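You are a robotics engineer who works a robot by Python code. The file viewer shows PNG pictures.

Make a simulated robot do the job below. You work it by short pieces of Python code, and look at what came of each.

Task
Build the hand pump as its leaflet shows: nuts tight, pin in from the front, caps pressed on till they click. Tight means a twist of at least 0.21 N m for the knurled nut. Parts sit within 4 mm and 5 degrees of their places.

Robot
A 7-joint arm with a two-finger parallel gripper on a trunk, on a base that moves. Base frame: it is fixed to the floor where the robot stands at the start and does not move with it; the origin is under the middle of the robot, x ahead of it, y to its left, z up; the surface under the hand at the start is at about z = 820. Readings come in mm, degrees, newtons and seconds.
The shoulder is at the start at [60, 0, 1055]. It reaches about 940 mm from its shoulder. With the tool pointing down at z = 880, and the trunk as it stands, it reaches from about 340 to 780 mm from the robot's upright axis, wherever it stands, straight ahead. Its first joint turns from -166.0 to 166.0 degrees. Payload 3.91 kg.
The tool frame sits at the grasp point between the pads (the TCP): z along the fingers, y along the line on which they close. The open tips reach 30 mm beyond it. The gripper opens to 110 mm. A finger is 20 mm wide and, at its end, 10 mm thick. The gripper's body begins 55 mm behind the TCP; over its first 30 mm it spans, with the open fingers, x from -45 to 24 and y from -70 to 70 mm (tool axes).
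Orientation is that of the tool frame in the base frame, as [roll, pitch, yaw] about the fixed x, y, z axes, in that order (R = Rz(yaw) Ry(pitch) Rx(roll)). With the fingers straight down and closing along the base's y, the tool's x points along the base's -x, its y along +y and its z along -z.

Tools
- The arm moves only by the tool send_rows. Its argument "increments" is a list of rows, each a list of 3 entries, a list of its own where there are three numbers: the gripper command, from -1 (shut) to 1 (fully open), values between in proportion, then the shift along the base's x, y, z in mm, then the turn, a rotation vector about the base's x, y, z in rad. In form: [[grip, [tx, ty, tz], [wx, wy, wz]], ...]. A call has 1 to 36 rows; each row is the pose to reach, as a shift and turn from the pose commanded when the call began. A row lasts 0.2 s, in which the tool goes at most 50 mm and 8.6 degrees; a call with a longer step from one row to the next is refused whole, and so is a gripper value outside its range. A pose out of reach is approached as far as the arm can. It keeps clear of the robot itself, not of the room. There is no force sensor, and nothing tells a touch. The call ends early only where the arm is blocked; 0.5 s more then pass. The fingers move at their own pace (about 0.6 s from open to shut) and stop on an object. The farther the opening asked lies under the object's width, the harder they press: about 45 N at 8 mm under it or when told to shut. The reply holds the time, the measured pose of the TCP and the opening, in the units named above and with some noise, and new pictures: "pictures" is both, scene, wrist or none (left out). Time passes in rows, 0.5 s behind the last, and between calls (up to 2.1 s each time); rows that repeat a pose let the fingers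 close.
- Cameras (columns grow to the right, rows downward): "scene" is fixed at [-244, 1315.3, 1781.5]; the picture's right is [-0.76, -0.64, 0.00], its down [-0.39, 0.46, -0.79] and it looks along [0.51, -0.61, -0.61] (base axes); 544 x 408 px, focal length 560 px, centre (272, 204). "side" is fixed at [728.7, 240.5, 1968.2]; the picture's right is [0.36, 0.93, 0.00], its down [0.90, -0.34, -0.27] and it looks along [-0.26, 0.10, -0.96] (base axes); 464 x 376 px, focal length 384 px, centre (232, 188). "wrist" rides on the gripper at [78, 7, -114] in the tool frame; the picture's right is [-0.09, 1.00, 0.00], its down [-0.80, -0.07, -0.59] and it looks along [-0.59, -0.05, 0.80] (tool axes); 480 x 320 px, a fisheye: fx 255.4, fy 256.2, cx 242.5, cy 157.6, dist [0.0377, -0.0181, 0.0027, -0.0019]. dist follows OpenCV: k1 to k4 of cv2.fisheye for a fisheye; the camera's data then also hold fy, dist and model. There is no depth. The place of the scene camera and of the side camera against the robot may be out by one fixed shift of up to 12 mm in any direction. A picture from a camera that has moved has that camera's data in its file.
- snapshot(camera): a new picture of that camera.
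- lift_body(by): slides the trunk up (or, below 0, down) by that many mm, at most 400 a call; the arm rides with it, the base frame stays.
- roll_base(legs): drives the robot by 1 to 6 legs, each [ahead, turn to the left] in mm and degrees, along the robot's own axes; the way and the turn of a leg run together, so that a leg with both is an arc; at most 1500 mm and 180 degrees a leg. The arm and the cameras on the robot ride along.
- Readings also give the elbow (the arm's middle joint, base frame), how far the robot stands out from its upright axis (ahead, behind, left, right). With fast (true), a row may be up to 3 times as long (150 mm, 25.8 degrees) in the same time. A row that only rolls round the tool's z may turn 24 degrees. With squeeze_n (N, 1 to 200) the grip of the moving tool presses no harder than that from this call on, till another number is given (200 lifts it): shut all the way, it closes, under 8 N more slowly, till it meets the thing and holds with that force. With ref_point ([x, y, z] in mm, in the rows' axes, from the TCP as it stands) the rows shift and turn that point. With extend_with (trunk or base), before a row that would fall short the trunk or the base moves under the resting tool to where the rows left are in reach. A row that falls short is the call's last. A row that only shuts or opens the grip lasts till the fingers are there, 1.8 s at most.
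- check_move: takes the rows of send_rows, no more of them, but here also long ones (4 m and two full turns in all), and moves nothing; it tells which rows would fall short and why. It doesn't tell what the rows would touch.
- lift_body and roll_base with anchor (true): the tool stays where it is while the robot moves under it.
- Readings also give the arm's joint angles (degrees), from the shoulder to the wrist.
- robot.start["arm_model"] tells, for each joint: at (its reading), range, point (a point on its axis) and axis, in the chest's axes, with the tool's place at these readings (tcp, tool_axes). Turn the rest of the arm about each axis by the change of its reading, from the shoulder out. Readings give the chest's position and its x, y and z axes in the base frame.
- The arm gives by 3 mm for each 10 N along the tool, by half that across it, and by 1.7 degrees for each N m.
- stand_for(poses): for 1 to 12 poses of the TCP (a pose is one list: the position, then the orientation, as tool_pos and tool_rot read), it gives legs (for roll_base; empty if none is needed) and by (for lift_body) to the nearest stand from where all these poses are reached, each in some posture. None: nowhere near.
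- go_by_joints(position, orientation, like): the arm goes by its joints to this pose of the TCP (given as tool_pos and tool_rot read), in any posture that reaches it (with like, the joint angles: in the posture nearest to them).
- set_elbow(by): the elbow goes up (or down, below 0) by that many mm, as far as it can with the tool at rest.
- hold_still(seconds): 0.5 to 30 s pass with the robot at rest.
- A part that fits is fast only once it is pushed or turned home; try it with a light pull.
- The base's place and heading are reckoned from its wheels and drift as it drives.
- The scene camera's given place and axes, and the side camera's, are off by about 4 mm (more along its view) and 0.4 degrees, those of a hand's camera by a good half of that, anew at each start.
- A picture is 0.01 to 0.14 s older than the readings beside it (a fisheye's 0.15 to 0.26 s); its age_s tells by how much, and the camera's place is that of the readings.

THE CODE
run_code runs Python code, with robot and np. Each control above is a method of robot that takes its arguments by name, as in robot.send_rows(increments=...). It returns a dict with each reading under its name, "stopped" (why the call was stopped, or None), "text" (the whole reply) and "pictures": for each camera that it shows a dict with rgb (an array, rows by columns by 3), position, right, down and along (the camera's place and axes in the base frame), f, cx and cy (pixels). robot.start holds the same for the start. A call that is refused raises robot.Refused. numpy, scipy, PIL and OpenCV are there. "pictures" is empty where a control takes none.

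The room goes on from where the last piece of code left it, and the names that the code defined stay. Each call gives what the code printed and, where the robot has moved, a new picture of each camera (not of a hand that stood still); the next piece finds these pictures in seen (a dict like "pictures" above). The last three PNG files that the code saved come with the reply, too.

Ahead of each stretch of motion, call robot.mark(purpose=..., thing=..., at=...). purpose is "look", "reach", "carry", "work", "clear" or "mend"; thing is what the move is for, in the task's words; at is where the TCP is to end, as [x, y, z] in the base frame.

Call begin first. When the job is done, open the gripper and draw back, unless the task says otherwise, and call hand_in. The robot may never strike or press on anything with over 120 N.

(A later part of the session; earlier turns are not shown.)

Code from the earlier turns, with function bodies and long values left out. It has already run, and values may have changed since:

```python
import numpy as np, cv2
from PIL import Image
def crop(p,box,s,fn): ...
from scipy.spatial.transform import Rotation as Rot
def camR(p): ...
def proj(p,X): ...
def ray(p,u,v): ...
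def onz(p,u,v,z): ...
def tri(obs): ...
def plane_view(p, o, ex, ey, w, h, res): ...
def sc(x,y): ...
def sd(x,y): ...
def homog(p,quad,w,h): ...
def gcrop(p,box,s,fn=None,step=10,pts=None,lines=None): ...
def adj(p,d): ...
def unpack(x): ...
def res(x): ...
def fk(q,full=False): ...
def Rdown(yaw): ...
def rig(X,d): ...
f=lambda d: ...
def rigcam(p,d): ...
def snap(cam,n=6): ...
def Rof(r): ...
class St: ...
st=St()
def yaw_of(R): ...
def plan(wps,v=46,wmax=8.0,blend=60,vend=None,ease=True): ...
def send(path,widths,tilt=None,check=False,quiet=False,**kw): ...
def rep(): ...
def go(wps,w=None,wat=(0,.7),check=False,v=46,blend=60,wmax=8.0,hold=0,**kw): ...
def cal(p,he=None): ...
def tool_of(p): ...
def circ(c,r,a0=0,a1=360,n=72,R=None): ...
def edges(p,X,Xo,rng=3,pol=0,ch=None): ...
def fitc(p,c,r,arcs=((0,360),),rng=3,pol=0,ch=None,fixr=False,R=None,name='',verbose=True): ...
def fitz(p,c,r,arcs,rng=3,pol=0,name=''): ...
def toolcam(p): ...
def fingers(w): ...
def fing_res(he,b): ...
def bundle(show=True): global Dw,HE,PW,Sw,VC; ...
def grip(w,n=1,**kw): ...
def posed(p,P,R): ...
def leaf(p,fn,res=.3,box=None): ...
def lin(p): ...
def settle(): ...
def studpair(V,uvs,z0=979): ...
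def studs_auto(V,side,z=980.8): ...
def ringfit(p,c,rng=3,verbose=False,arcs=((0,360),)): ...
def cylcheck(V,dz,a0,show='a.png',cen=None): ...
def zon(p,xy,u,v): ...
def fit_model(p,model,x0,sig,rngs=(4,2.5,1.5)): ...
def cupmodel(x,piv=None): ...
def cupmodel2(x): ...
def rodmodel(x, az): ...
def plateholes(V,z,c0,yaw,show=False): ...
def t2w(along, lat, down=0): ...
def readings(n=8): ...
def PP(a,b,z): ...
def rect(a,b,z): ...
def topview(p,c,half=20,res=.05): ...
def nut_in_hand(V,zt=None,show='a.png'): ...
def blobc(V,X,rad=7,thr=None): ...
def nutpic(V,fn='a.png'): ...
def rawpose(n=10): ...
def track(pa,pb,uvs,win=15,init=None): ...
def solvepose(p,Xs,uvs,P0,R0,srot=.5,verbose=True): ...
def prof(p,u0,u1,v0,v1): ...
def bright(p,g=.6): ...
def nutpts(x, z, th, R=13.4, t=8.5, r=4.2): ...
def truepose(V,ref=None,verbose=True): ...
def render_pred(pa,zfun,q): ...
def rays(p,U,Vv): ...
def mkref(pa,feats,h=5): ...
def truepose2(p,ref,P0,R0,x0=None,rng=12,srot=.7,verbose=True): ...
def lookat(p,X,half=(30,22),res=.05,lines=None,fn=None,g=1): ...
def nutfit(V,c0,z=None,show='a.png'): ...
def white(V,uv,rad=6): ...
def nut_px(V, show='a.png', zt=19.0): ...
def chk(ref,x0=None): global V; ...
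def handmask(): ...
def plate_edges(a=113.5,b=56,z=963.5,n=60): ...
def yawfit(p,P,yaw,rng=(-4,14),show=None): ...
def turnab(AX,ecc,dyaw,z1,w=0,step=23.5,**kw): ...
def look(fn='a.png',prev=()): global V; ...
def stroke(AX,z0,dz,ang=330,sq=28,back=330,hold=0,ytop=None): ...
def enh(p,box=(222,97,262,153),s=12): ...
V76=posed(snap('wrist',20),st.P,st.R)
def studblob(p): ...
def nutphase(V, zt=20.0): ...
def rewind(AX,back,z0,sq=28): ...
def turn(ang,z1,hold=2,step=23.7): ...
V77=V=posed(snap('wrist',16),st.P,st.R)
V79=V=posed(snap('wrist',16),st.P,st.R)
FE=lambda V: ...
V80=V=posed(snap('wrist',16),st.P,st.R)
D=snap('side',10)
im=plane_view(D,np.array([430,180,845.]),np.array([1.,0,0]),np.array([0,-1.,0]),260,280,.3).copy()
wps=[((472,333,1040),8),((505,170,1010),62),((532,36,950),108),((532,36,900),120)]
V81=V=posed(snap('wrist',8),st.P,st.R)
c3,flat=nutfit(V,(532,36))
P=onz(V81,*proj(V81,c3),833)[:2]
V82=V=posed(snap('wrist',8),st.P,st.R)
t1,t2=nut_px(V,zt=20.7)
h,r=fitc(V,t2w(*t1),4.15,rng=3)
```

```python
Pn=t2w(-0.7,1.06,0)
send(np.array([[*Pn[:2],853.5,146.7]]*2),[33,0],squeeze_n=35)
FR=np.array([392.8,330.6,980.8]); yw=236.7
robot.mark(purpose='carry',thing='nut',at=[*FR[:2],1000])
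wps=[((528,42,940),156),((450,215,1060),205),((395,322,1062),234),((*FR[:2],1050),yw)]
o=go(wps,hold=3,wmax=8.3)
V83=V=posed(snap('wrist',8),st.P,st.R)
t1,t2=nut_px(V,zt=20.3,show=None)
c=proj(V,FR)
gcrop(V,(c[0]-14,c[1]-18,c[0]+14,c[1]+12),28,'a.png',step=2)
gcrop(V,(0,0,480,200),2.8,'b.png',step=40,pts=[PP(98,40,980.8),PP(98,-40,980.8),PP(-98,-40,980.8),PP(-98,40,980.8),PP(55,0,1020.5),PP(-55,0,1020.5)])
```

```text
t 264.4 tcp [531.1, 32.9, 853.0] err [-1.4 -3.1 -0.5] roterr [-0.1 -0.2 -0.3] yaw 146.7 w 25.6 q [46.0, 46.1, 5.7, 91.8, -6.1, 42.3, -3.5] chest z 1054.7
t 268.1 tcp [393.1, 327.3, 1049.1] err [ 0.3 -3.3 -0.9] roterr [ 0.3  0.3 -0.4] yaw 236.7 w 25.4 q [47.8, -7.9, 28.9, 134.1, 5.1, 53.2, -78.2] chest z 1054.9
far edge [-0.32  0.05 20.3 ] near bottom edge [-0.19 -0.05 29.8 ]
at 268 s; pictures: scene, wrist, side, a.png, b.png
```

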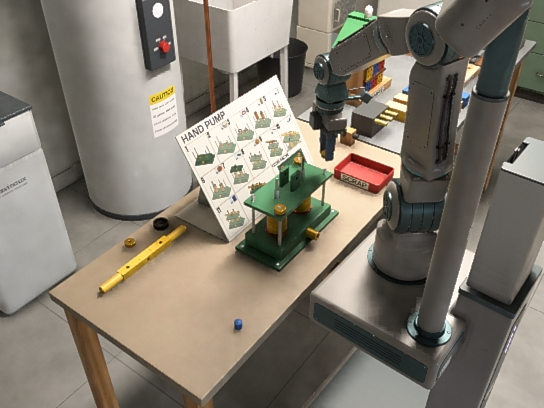

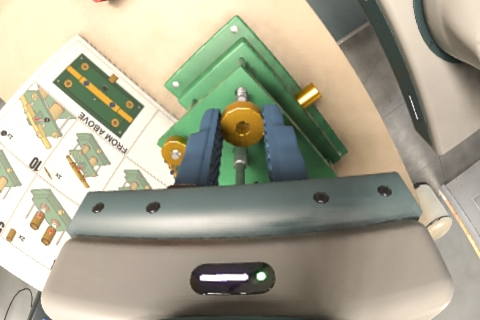

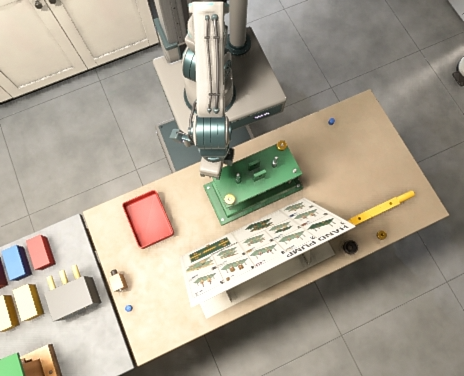

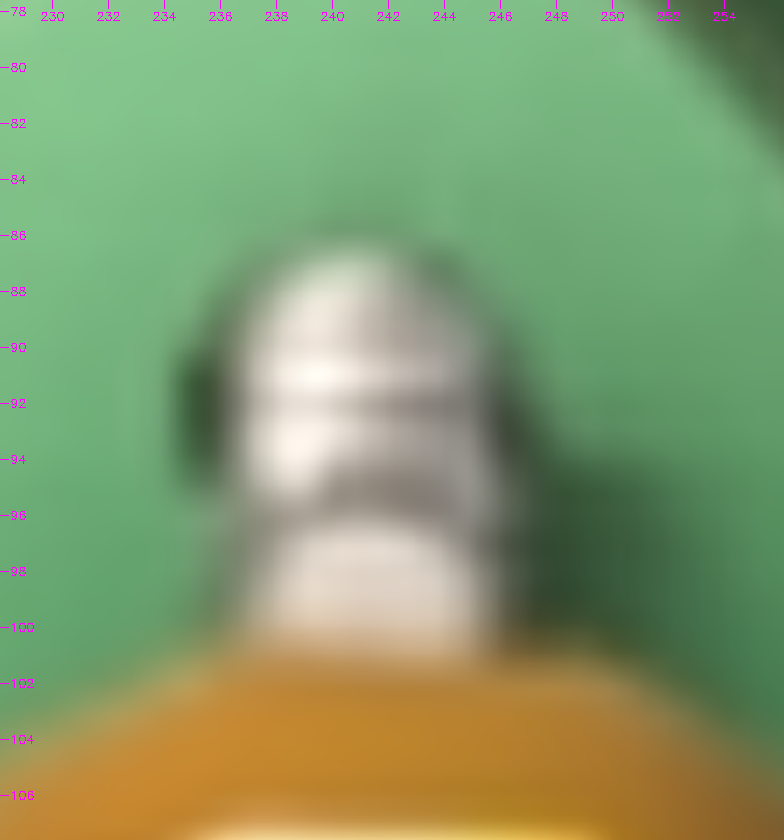

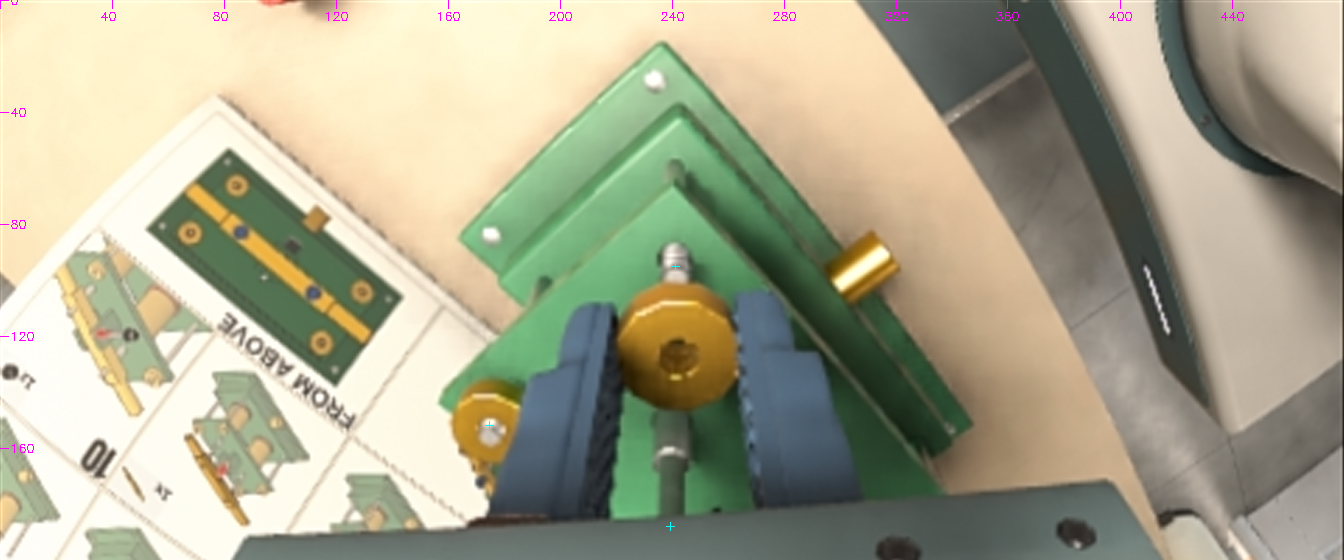

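```python
uvB=white(V,(175,154),4); 
gcrop(V,(163,142,187,166),25,'a.png',step=2); gcrop(bright(V,.9),(230,50,254,74),25,'b.png',step=2)
print(uvB)
for z in (979.8,980.8,981.8,982.8):
    a=onz(V,241.3,99.8,z); b=onz(V,175.0,154.6,z); print(z,a.round(2),b.round(2),np.linalg.norm(a-b).round(2))
f1=fitc(V,onz(V,241,60.3,863.8),4,fixr=True,arcs=((yw-70,yw+70),))[0]; f2=fitc(V,onz(V,193.5,102,863.8),4,fixr=True,arcs=((yw-90,yw+50),))[0]; print(np.linalg.norm(f1-f2))
s1=onz(V,*white(V,(233.5,28.5),5),830.7); s2=onz(V,*white(V,(175,83.5),5),830.7); print(s1,s2,np.linalg.norm(s1-s2))
```

```text
[174.58 151.  ]
979.8 [395.77 333.31 979.8 ] [475.51 337.12 979.8 ] 79.83
980.8 [395.49 332.97 980.8 ] [474.79 336.76 980.8 ] 79.39
981.8 [395.22 332.62 981.8 ] [474.08 336.39 981.8 ] 78.95
982.8 [394.94 332.28 982.8 ] [473.37 336.03 982.8 ] 78.52
 c [395.83 332.06 863.8 ] r 4 n 29 med 0.1
 c [476.18 336.71 863.8 ] r 4 n 29 med 0.07
80.48461820022521
[382.89 299.5  830.7 ] [492.44 305.96 830.7 ] 109.7397201810133
at 268 s; pictures: a.png, b.png
```

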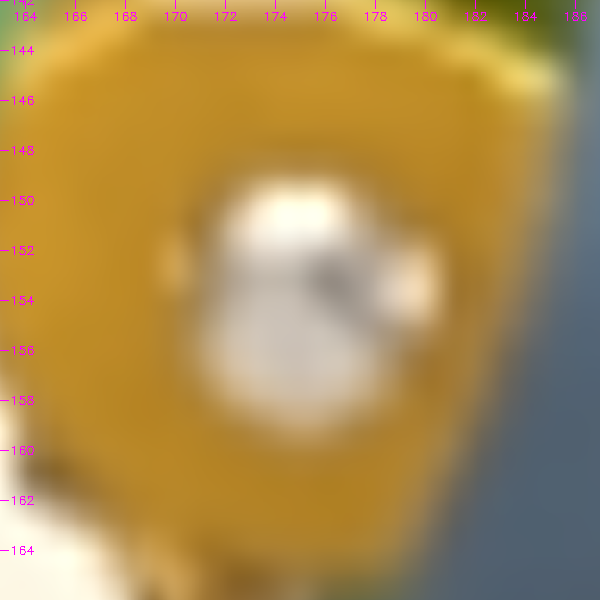

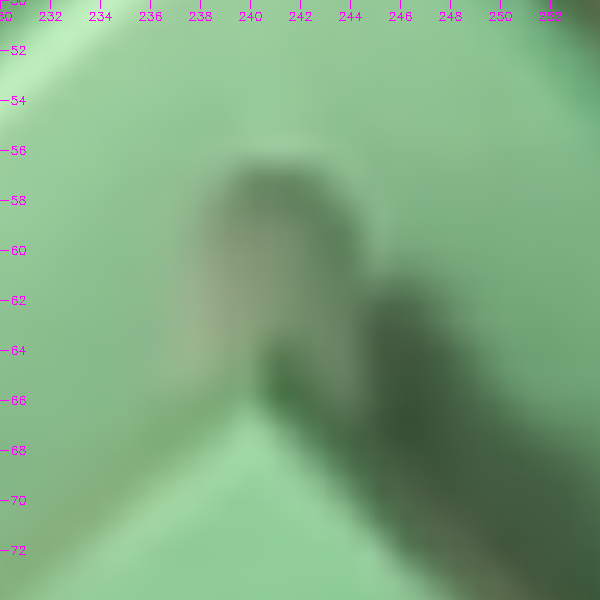

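```python
NT=np.array([-0.7,0.0,20.3]); ST=np.array([395.4,332.8,981.0])
ref83=mkref(V83,[((233.5,28.5),830.7),((175,83.5),830.7),((241,58),863.8),((240,66),963),((241,87),963),((236,15),829),((164,85),829),((347,151),829),((240,163),987),((157,143),963),((175,154),980),((313,83),850),((78,35),822),((193.5,100),863.8)])
Pt=ST-st.R@NT*[1,1,0]; print(Pt)
send(np.array([[*Pt[:2],z,yw] for z in (1040,1029,1022,1020,1020,1020)]),[0]*6)
def chk(ref,x0=None):
    global V
    V=posed(snap('wrist',8),st.P,st.R); x=truepose2(V,ref,st.P,st.R,x0=x0)
    Rt=Rot.from_rotvec(np.radians(x[3:])).as_matrix()@st.R
    d=st.P+x[:3]+Rt@(NT+[0,0,14.0])-ST; print('nut bottom - stud',d.round(2)); nut_px(V,zt=NT[2]); return x,d
x,d=chk(ref83)
```

```text
[395.02 332.21 981.  ]
t 269.4 tcp [395.0, 330.0, 1022.3] err [-0.  -2.2  2.3] roterr [ 0.3  0.3 -0.4] yaw 236.7 w 25.4 q [47.1, -4.1, 29.9, 136.6, 3.2, 47.4, -75.3] chest z 1054.9
true-cmd [1.91 1.19 1.42] rot [ 0.07  0.07 -0.13] true [ 396.92  333.41 1021.42] res [0.1 0.1 0.1 0.6 0.5 0.2 0.1 0.2 0.1 0.2 0.3 0.7 0.7]
nut bottom - stud [1.87 1.23 6.12]
far edge [-0.31  0.05 20.3 ] near bottom edge [-0.1   0.05 29.8 ]
at 269 s; pictures: scene, wrist, side, a.png
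```

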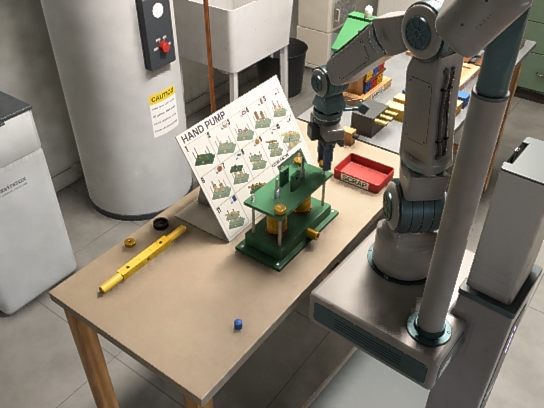

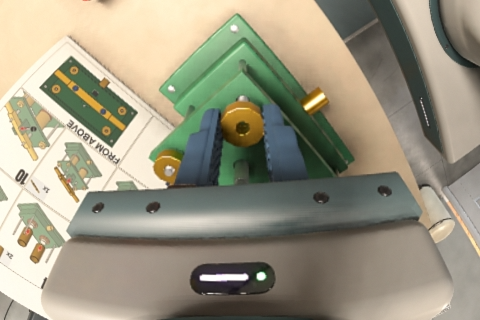

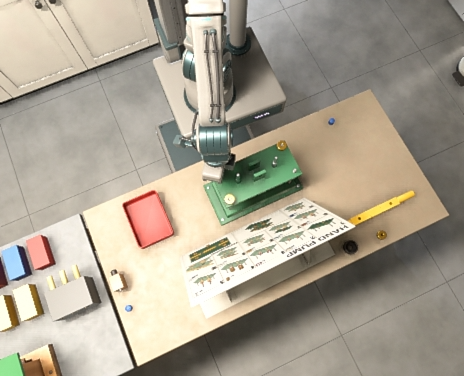

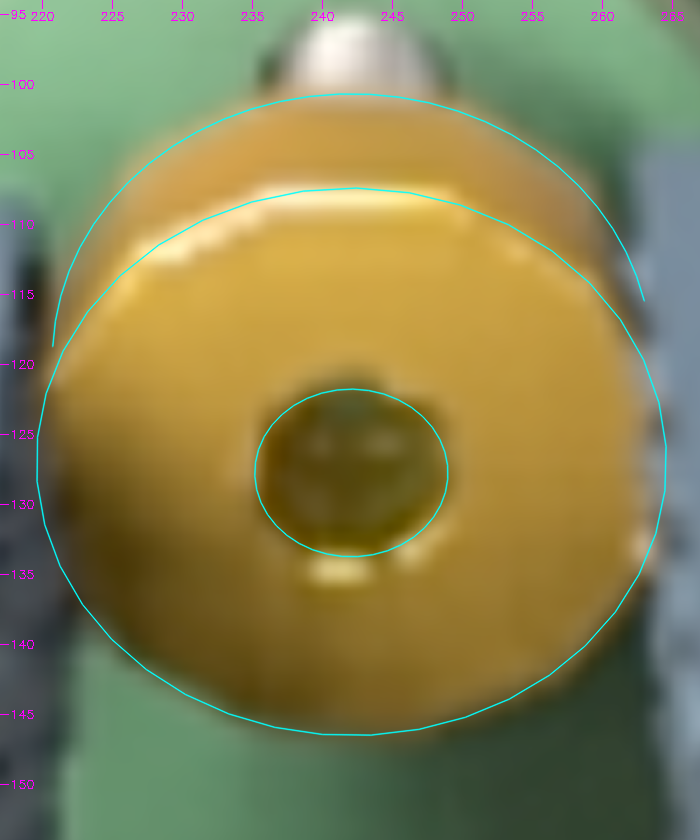

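```python
Pt=Pt-[d[0],d[1],0]
send(np.array([[*Pt[:2],z,yw] for z in (1017,1015,1013,1011,1011,1011)]),[0]*6)
x,d=chk(ref83)
```

```text
t 270.7 tcp [393.8, 329.3, 1011.7] err [ 0.7 -1.7  0.7] roterr [ 0.2  0.2 -0.2] yaw 236.7 w 25.4 q [47.0, -3.3, 29.9, 137.7, 2.7, 45.5, -74.9] chest z 1054.9
true-cmd [1.29 1.17 1.56] rot [ 0.08 -0.06 -0.08] true [ 394.44  332.15 1012.56] res [0.1 0.3 0.1 0.2 0.1 0.1 0.3 0.  0.1 0.1 0.6 1.2]
nut bottom - stud [-0.54 -0.02 -2.74]
far edge [-0.29  0.09 20.3 ] near bottom edge [-0.1   0.07 29.8 ]
at 271 s; pictures: scene, wrist, side, a.png
```

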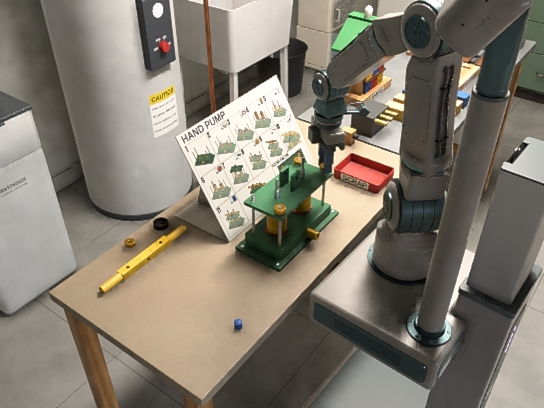

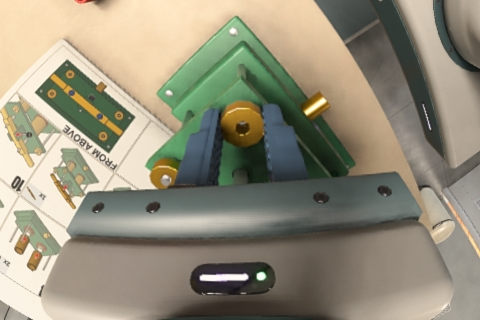

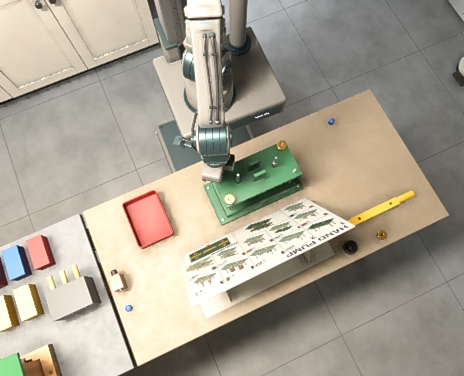

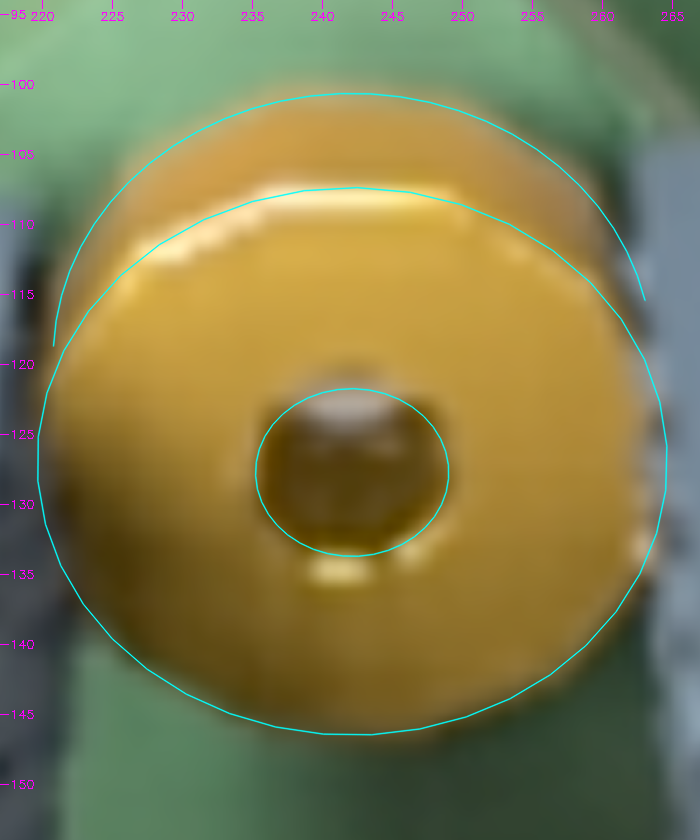

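```python
AX=Pt[:2]+[-0.35,0]
send(np.array([[*AX,z,yw] for z in (1007,1003,1000,998.5)]),[0]*4,quiet=False)
robot.mark(purpose='work',thing='nut',at=[*AX,994.5])
turn(240,997.7,hold=0)
Vb=posed(snap('wrist',8),st.P,st.R)
print(nutphase(Vb))
Image.fromarray(np.hstack([enh(p) for p in (V,Vb)])).save('a.png')
print(onz(posed(Vb,np.zeros(3),np.eye(3)),242,128.5,20))
```

```text
t 271.8 tcp [393.4, 328.9, 1004.3] err [ 0.6 -2.1  5.8] roterr [ 0.1  0.  -0.3] yaw 236.7 w 25.4 q [46.8, -2.2, 30.0, 138.5, 1.7, 43.4, -74.1] chest z 1055.1
t 274.5 tcp [390.7, 328.3, 1001.0] err [-2.1 -2.7  3.3] roterr [-0.1  0.1  0. ] yaw -3.3 w 25.4 q [46.7, -2.0, 30.0, 138.5, 1.3, 43.4, 166.2] chest z 1054.9
[(np.float64(13.4), np.float64(0.29)), (np.float64(-7.2), np.float64(0.14))]
[-0.6  -0.01 20.  ]
at 274 s; pictures: scene, wrist, side, a.png
```

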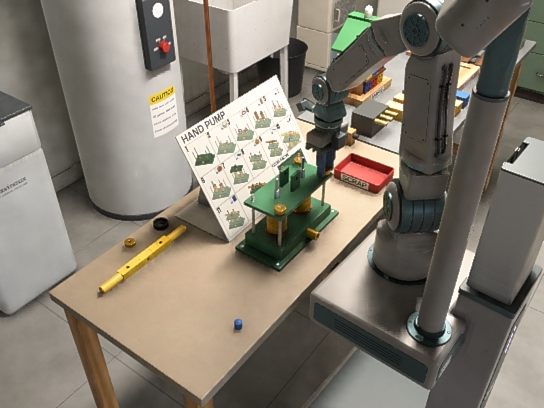

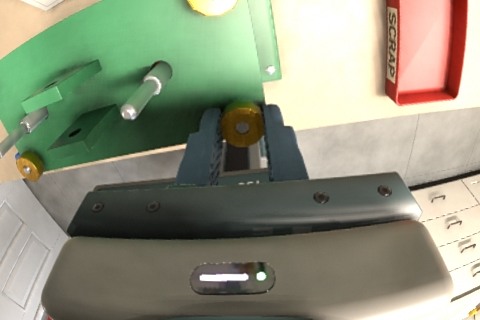

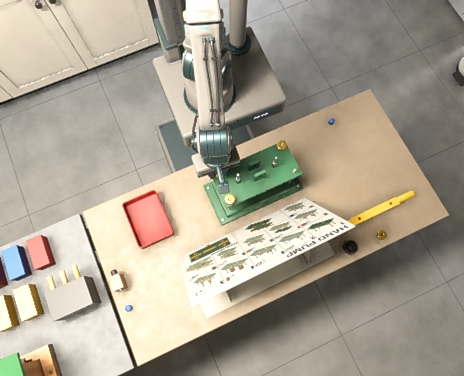

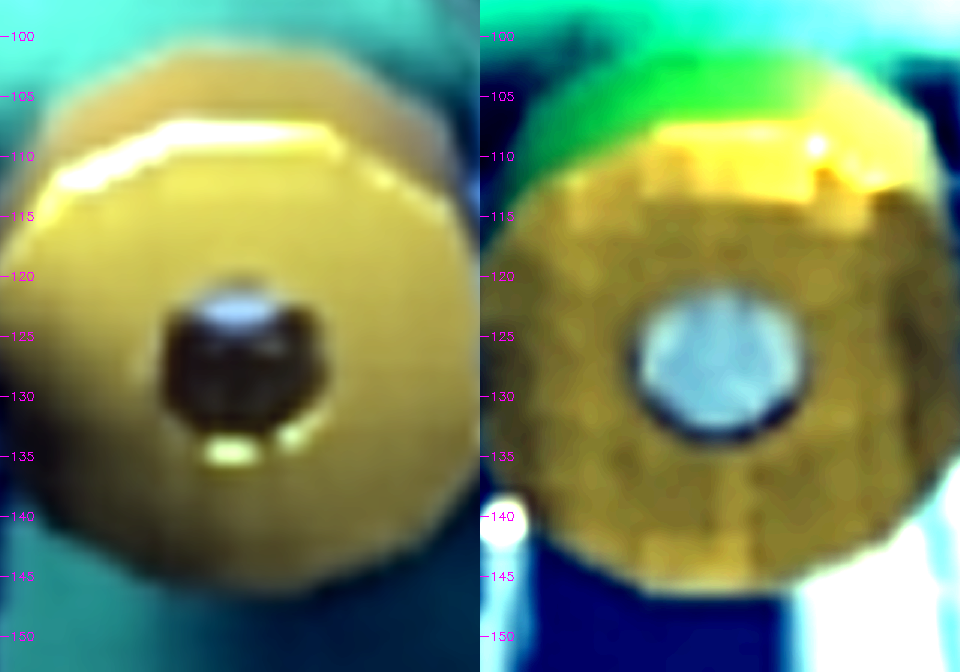

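```python
AX=np.array([392.6,330.9])
rewind(AX,330,998.8); turn(330,997.6,hold=0)
rewind(AX,330,997.5); turn(330,996.3,hold=0)
Vc=posed(snap('wrist',12),st.P,st.R)
Image.fromarray(np.hstack([enh(p) for p in (Vb,Vc,V77)])).save('a.png')
print(np.c_[studblob(Vb),studblob(Vc)[:,1:],studblob(V77)[:,1:]][10:23])
```

```text
t 279.1 tcp [391.9, 328.0, 998.9] err [-0.7 -2.9  0.1] roterr [-0.   0.4 -0.3] yaw 326.7 w 26.8 q [30.5, -1.5, 14.3, 138.8, 0.3, 42.8, -162.5] chest z 1054.9
t 282.4 tcp [392.5, 328.2, 997.9] err [-0.1 -2.7  0.3] roterr [-0.3  0.4 -0.4] yaw -3.3 w 26.8 q [32.0, -1.2, 15.8, 138.8, 0.0, 42.7, 168.1] chest z 1054.9
t 286.7 tcp [392.9, 328.3, 998.0] err [ 0.3 -2.6  0.5] roterr [-0.1  0.2  0. ] yaw 326.7 w 26.7 q [20.4, -1.3, 4.3, 138.9, 0.0, 42.6, -162.4] chest z 1054.9
t 290.2 tcp [391.0, 329.1, 996.5] err [-1.6 -1.8  0.2] roterr [ 0.   0.3 -0.4] yaw -3.3 w 26.3 q [22.9, -1.2, 6.8, 139.0, -0.1, 42.5, 168.0] chest z 1054.9
[[128.     0.79  61.     0.78  66.     0.83  78.  ]
 [129.     0.79  62.     0.78  62.     0.79  64.  ]
 [130.     0.79  62.     0.78  61.     0.76  51.  ]
 [131.     0.77  60.     0.78  61.     0.73  43.  ]
 [132.     0.68  56.     0.77  60.     0.74  43.  ]
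 [133.     0.37  35.     0.76  60.     0.75  43.  ]
 [134.     0.21  35.     0.71  59.     0.75  44.  ]
 [135.     0.18  42.     0.57  53.     0.75  45.  ]
 [136.     0.12  41.     0.36  43.     0.7   44.  ]
 [137.     0.11  41.     0.18  37.     0.57  42.  ]
 [138.     0.11  42.     0.11  36.     0.35  34.  ]
 [139.     0.12  42.     0.11  37.     0.15  29.  ]
 [140.     0.11  42.     0.11  38.     0.09  28.  ]]
at 294 s; pictures: scene, wrist, side, a.png
```

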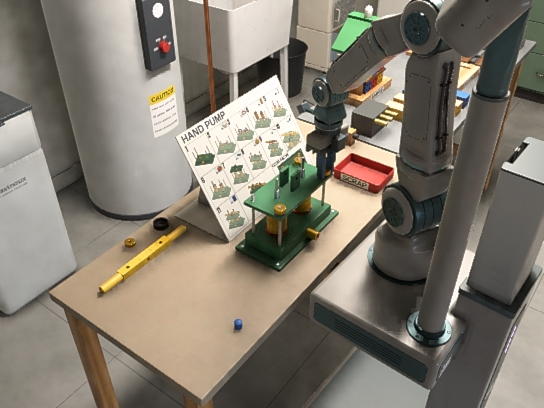

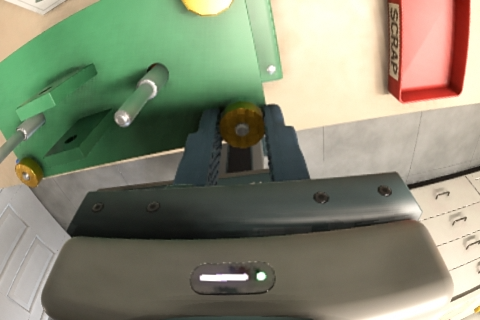

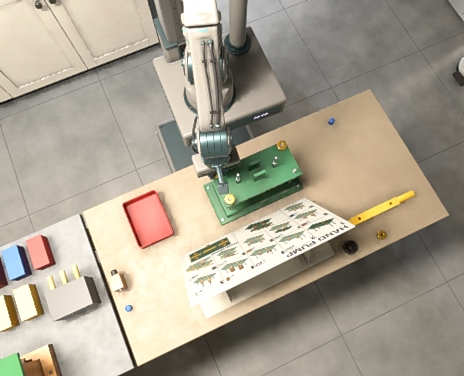

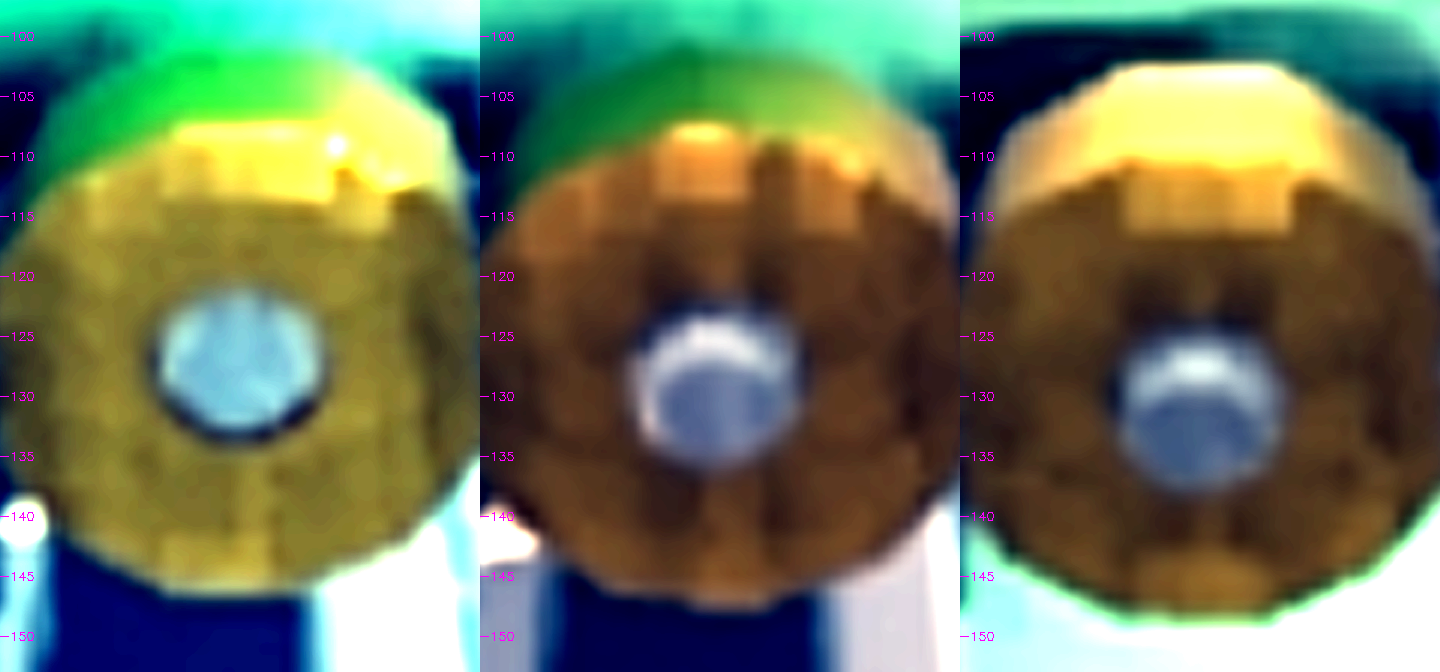

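```python
rewind(AX,330,996.3); turn(331,995.1,hold=1)
Vd=posed(snap('wrist',12),st.P,st.R)
Image.fromarray(np.hstack([enh(p) for p in (Vc,Vd,V79)])).save('a.png')
print(np.c_[studblob(Vc),studblob(Vd)[:,1:],studblob(V79)[:,1:]][14:23]); rawpose(1)
```

```text
t 299.3 tcp [391.6, 327.8, 996.5] err [-1.  -3.1  0.2] roterr [ 0.1  0.4 -0.1] yaw 326.7 w 25.7 q [13.9, -1.1, -2.3, 138.8, 0.0, 42.7, -162.4] chest z 1054.9
t 302.9 tcp [391.8, 327.2, 996.0] err [-0.8 -3.7  0.9] roterr [-0.1  0.4 -0.6] yaw -4.3 w 25.9 q [17.4, -1.1, 1.3, 138.9, -0.1, 42.4, 169.3] chest z 1054.9
[[132.     0.77  60.     0.75  57.     0.73  55.  ]
 [133.     0.76  60.     0.75  58.     0.73  55.  ]
 [134.     0.71  59.     0.75  59.     0.72  56.  ]
 [135.     0.57  53.     0.74  59.     0.69  57.  ]
 [136.     0.36  43.     0.69  58.     0.6   55.  ]
 [137.     0.18  37.     0.55  53.     0.36  39.  ]
 [138.     0.11  36.     0.32  42.     0.17  32.  ]
 [139.     0.11  37.     0.16  37.     0.1   31.  ]
 [140.     0.11  38.     0.1   36.     0.09  32.  ]]
reading tcp [393.88 329.01 996.39] err [ 1.28 -1.89  1.29] rot [-0.08  0.23 -0.56] sd [0. 0. 0.]
at 303 s; pictures: scene, wrist, side, a.png
```

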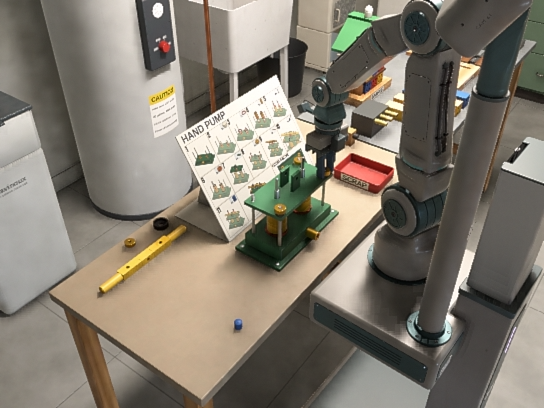

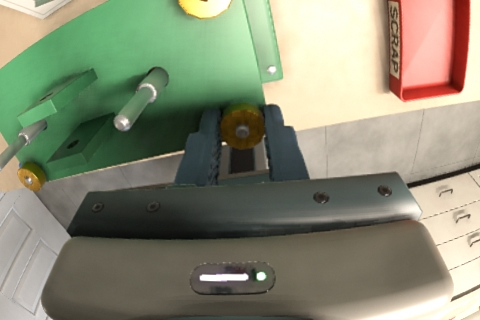

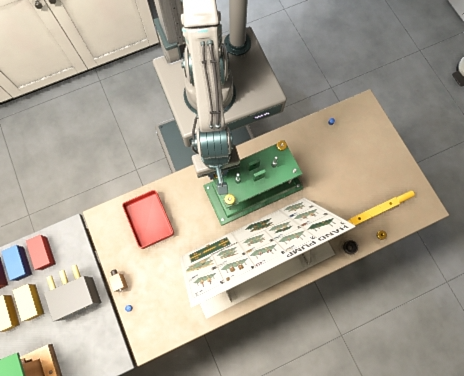

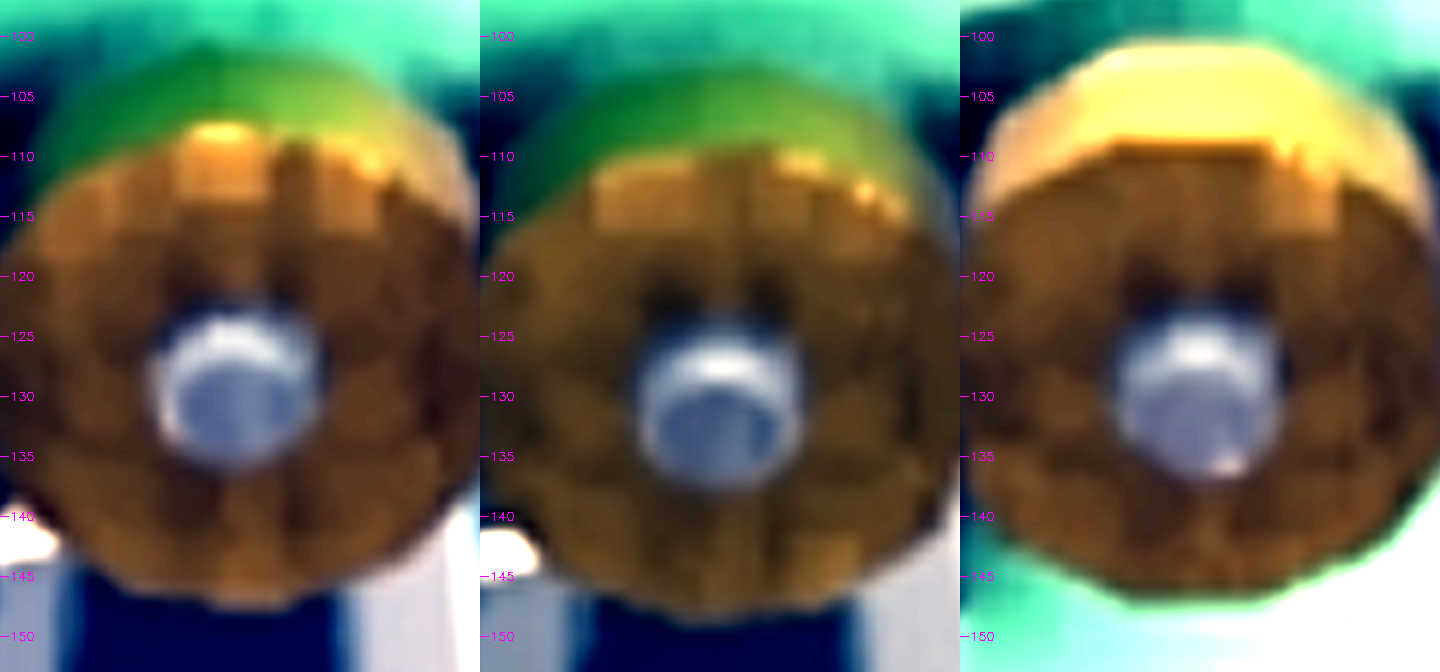

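```python
print(nutphase(Vc),nutphase(Vd))
def rewind(AX,back,z0,sq=28):
    P0=st.P[:2].copy(); y0=st.yaw; zc=st.P[2]
    n=int(np.ceil(back/23.7)); f=np.arange(1,n+1)/n
    a=np.c_[P0+(AX-P0)*f[:,None],zc+(z0-zc)*f,y0+back*f]
    return send(np.r_[[np.r_[P0,zc,y0]],a,[a[-1]],[a[-1]]],[34]+[34]*n+[34,0],squeeze_n=sq)
rewind(AX,159,995.2)
Ve=posed(snap('wrist',8),st.P,st.R); print(nutphase(Ve))
turn(75,994.9,hold=2,step=19)
Vf=posed(snap('wrist',8),st.P,st.R); print(nutphase(Vf))
Image.fromarray(np.hstack([enh(p) for p in (Vd,Ve,Vf)])).save('a.png')
```

```text
[(np.float64(13.8), np.float64(0.32)), (np.float64(-11.7), np.float64(0.21))] [(np.float64(-0.3), np.float64(0.28)), (np.float64(3.5), np.float64(0.12))]
t 306.2 tcp [391.9, 327.1, 995.9] err [-0.7 -3.8  0.7] roterr [-0.1 -0.6  0.2] yaw 154.7 w 26.8 q [14.3, -1.4, -2.1, 139.4, 0.2, 41.5, 9.2] chest z 1054.9
[(np.float64(-7.9), np.float64(0.06)), (np.float64(-9.0), np.float64(0.22))]
t 308.1 tcp [392.9, 329.1, 995.0] err [ 0.3 -1.8  0.1] roterr [-0.1  0.  -0.1] yaw 79.7 w 25.5 q [15.2, -1.1, -0.8, 139.0, -0.2, 42.2, 85.1] chest z 1054.9
[(np.float64(11.2), np.float64(0.1)), (np.float64(14.6), np.float64(1.59))]
at 308 s; pictures: scene, wrist, side, a.png
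```

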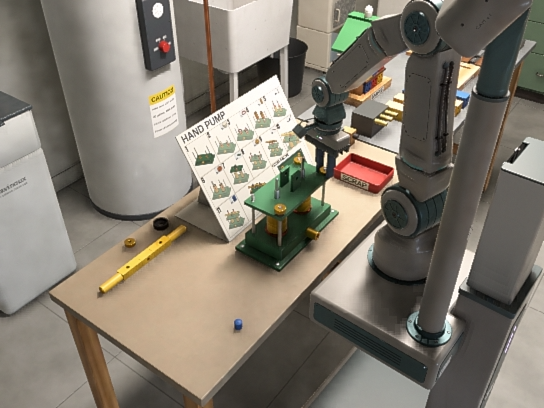

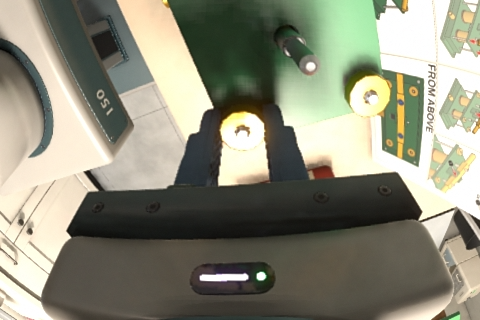

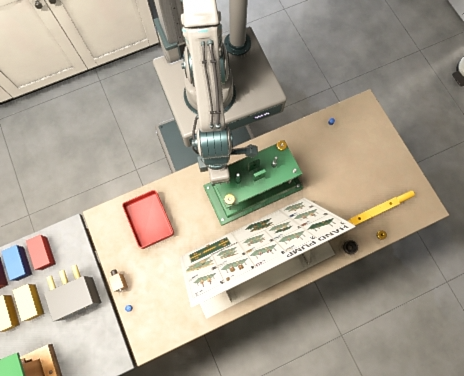

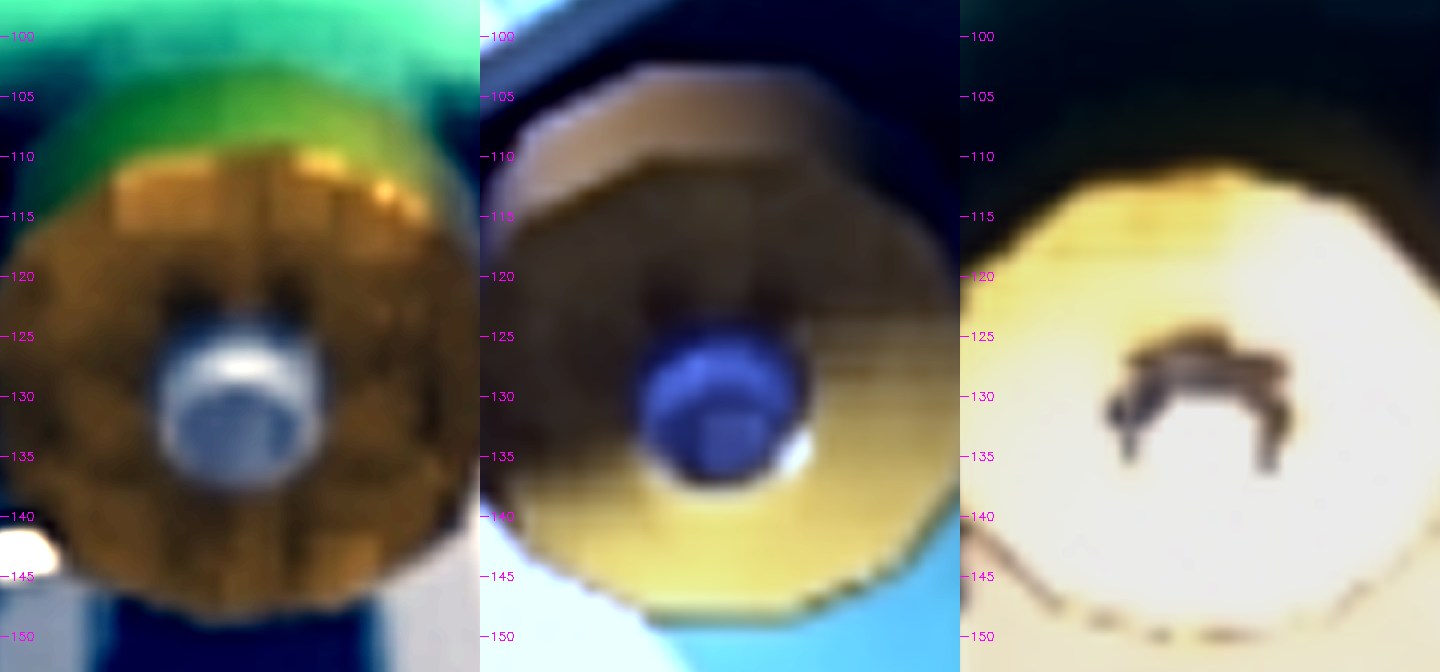

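```python
send(np.array([[*AX,994.9,st.yaw-a] for a in (5,10,14,18,18)]),[0]*5,squeeze_n=35)
Vg=posed(snap('wrist',8),st.P,st.R); print(nutphase(Vg))
Image.fromarray(np.hstack([enh(p) for p in (Ve,Vf,Vg)])).save('a.png')
```

```text
t 309.3 tcp [393.1, 329.2, 995.1] err [ 0.5 -1.7  0.2] roterr [-0.4  0.1  1.1] yaw 61.7 w 26.7 q [15.3, -1.2, -0.5, 139.1, -0.6, 42.0, 102.3] chest z 1055.0
[(np.float64(-14.4), np.float64(0.17)), (np.float64(-10.2), np.float64(0.06))]
at 309 s; pictures: scene, wrist, side, a.png
```

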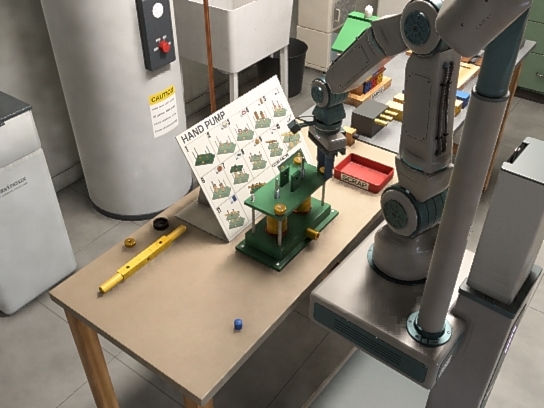

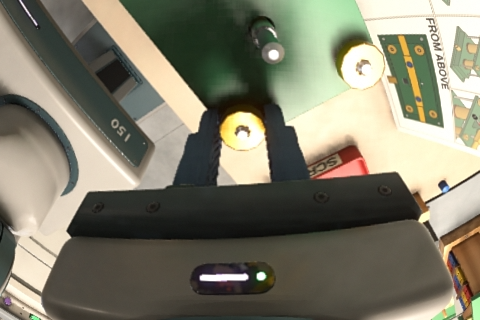

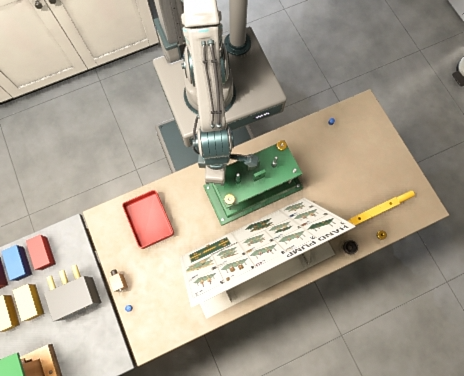

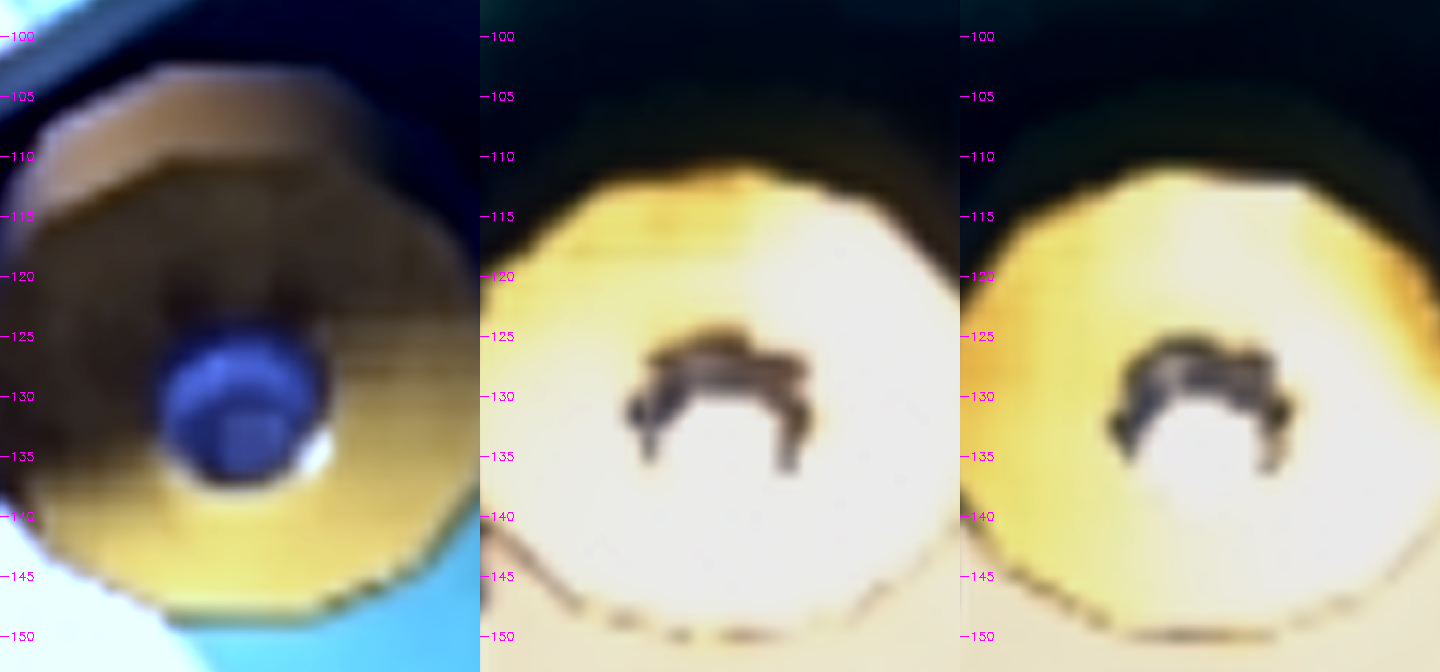

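```python
robot.mark(purpose='clear',thing='nut',at=[*AX,1050])
grip(38,n=2)
Vh=posed(snap('wrist',8),st.P,st.R)
refh=mkref(Vh,[((274,55),1020.5),((361,68),980),((445,186),836),((262,20),963),((172,135),700),((385,50),840),((420,120),880),((355,155),850),((108,75),700),((392,35),840)],h=6)
x=truepose2(Vg,refh,st.P,st.R,srot=3); print('twist N m',round(x[5]/1.7,2))
AXFL=np.array([381.6,525.4])
robot.mark(purpose='reach',thing='nut',at=[*AXFL,998])
o=go([((*AX,1058),85),((*AXFL,1058),145),((*AXFL,1012),166)],w=38,wmax=8.4,hold=2,blend=35)
V84=V=posed(snap('wrist',8),st.P,st.R)
gcrop(bright(V,.8),(217,90,267,150),14,'a.png',step=5,lines=[circ(np.array([*AXFL,978.8]),13.55,0,360,40),circ(np.array([*AXFL,981]),3.05,0,360,40)])
```

```text
t 310.0 tcp [390.5, 329.4, 996.1] err [-2.1 -1.5  1.2] roterr [-0.3  0.1  0.1] yaw 61.7 w 37.6 q [15.4, -1.3, -0.5, 139.3, -0.4, 42.2, 103.0] chest z 1054.9
true-cmd [ 2.05 -0.79 -0.53] rot [-0.15 -0.18  3.44] true [394.65 330.11 994.37] res [0.2 0.2 0.3 0.1 3.7 4.2 2.6 0.2]
twist N m 2.02
t 313.3 tcp [380.8, 524.3, 1011.2] err [-0.8 -1.1 -0.8] roterr [-0.1 -0.3 -0.3] yaw 166.0 w 37.6 q [-8.4, -3.1, 14.0, 137.8, 0.8, 45.0, 36.6] chest z 1054.9
at 313 s; pictures: scene, wrist, side, a.png
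```

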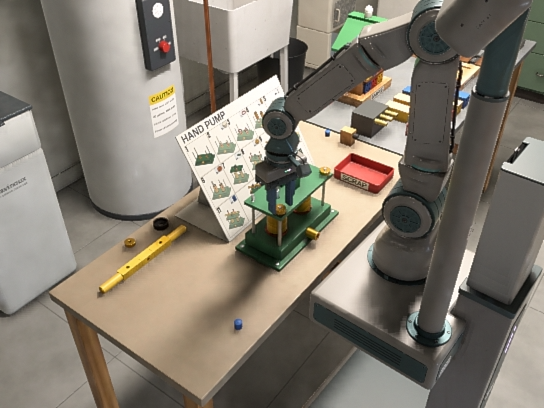

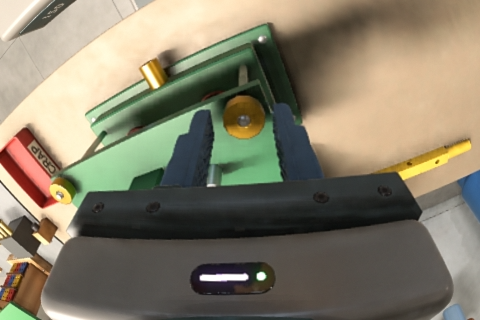

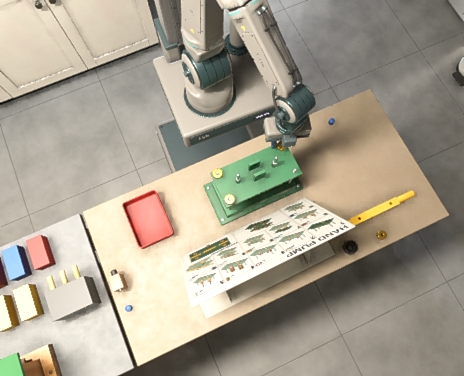

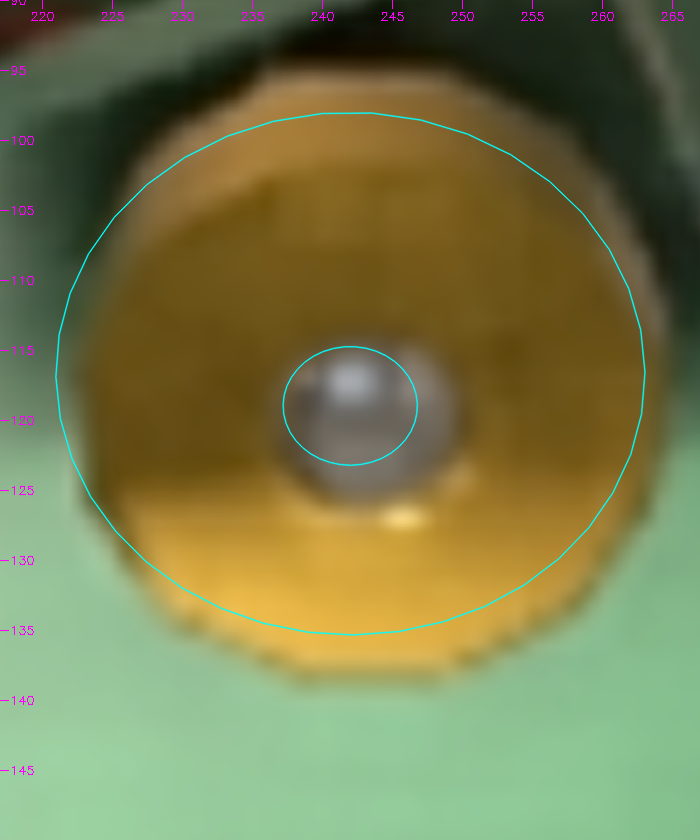

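```python
c=onz(V84,243.6,120.4,979.3); print(c)
AX=(c[:2]*.75+AXFL*.25)
send(np.array([[*AX,1005,174],[*AX,1000,182],[*AX,998,190]]),[36]*3,quiet=True)
robot.mark(purpose='work',thing='nut',at=[*AX,995])
n=3; send(np.array([[*AX,998,190+22*k] for k in (1,2,3,3,3)]),[34,34,34,34,0],squeeze_n=30)
Va=posed(snap('wrist',8),st.P,st.R); print(nutphase(Va))
turn(218,997,hold=0)
rewind(AX,330,996.6,sq=32)
Vb=posed(snap('wrist',8),st.P,st.R); print(nutphase(Vb))
turn(280,995.4,hold=0)
Vc=posed(snap('wrist',8),st.P,st.R); print(nutphase(Vc))
Image.fromarray(np.hstack([enh(p) for p in (Va,Vb,Vc)])).save('a.png')
```

```text
[383.76 525.75 979.3 ]
t 316.1 tcp [381.5, 524.9, 997.9] err [-1.7 -0.8 -0.1] roterr [ 0.2  0.  -0.1] yaw 256.0 w 26.8 q [-10.3, -1.1, 12.0, 138.5, 0.8, 42.5, -53.7] chest z 1054.9
[(np.float64(-1.6), np.float64(0.2)), (np.float64(-3.8), np.float64(0.21))]
t 321.8 tcp [381.0, 524.3, 996.1] err [-2.2 -1.4 -0.9] roterr [-0.2  0.3  0.2] yaw 38.0 w 25.1 q [-7.6, -0.7, 15.0, 138.3, 0.1, 42.9, 164.9] chest z 1054.9
t 326.0 tcp [383.9, 524.8, 996.6] err [ 0.7 -0.9  0. ] roterr [-0.   0.3 -0.2] yaw 368.0 w 26.9 q [-12.3, -0.6, 10.2, 138.1, 0.1, 42.8, -165.0] chest z 1054.9
[(np.float64(-4.1), np.float64(0.22)), (np.float64(-5.6), np.float64(0.21))]
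t 329.0 tcp [382.5, 524.4, 997.2] err [-0.7 -1.3  1.8] roterr [-0.1 -0.1  0. ] yaw 88.0 w 25.6 q [-9.4, -0.8, 13.2, 138.5, 0.2, 42.3, 115.0] chest z 1054.9
[(np.float64(-4.4), np.float64(0.21)), (np.float64(-6.2), np.float64(0.15))]
at 329 s; pictures: scene, wrist, side, a.png
```

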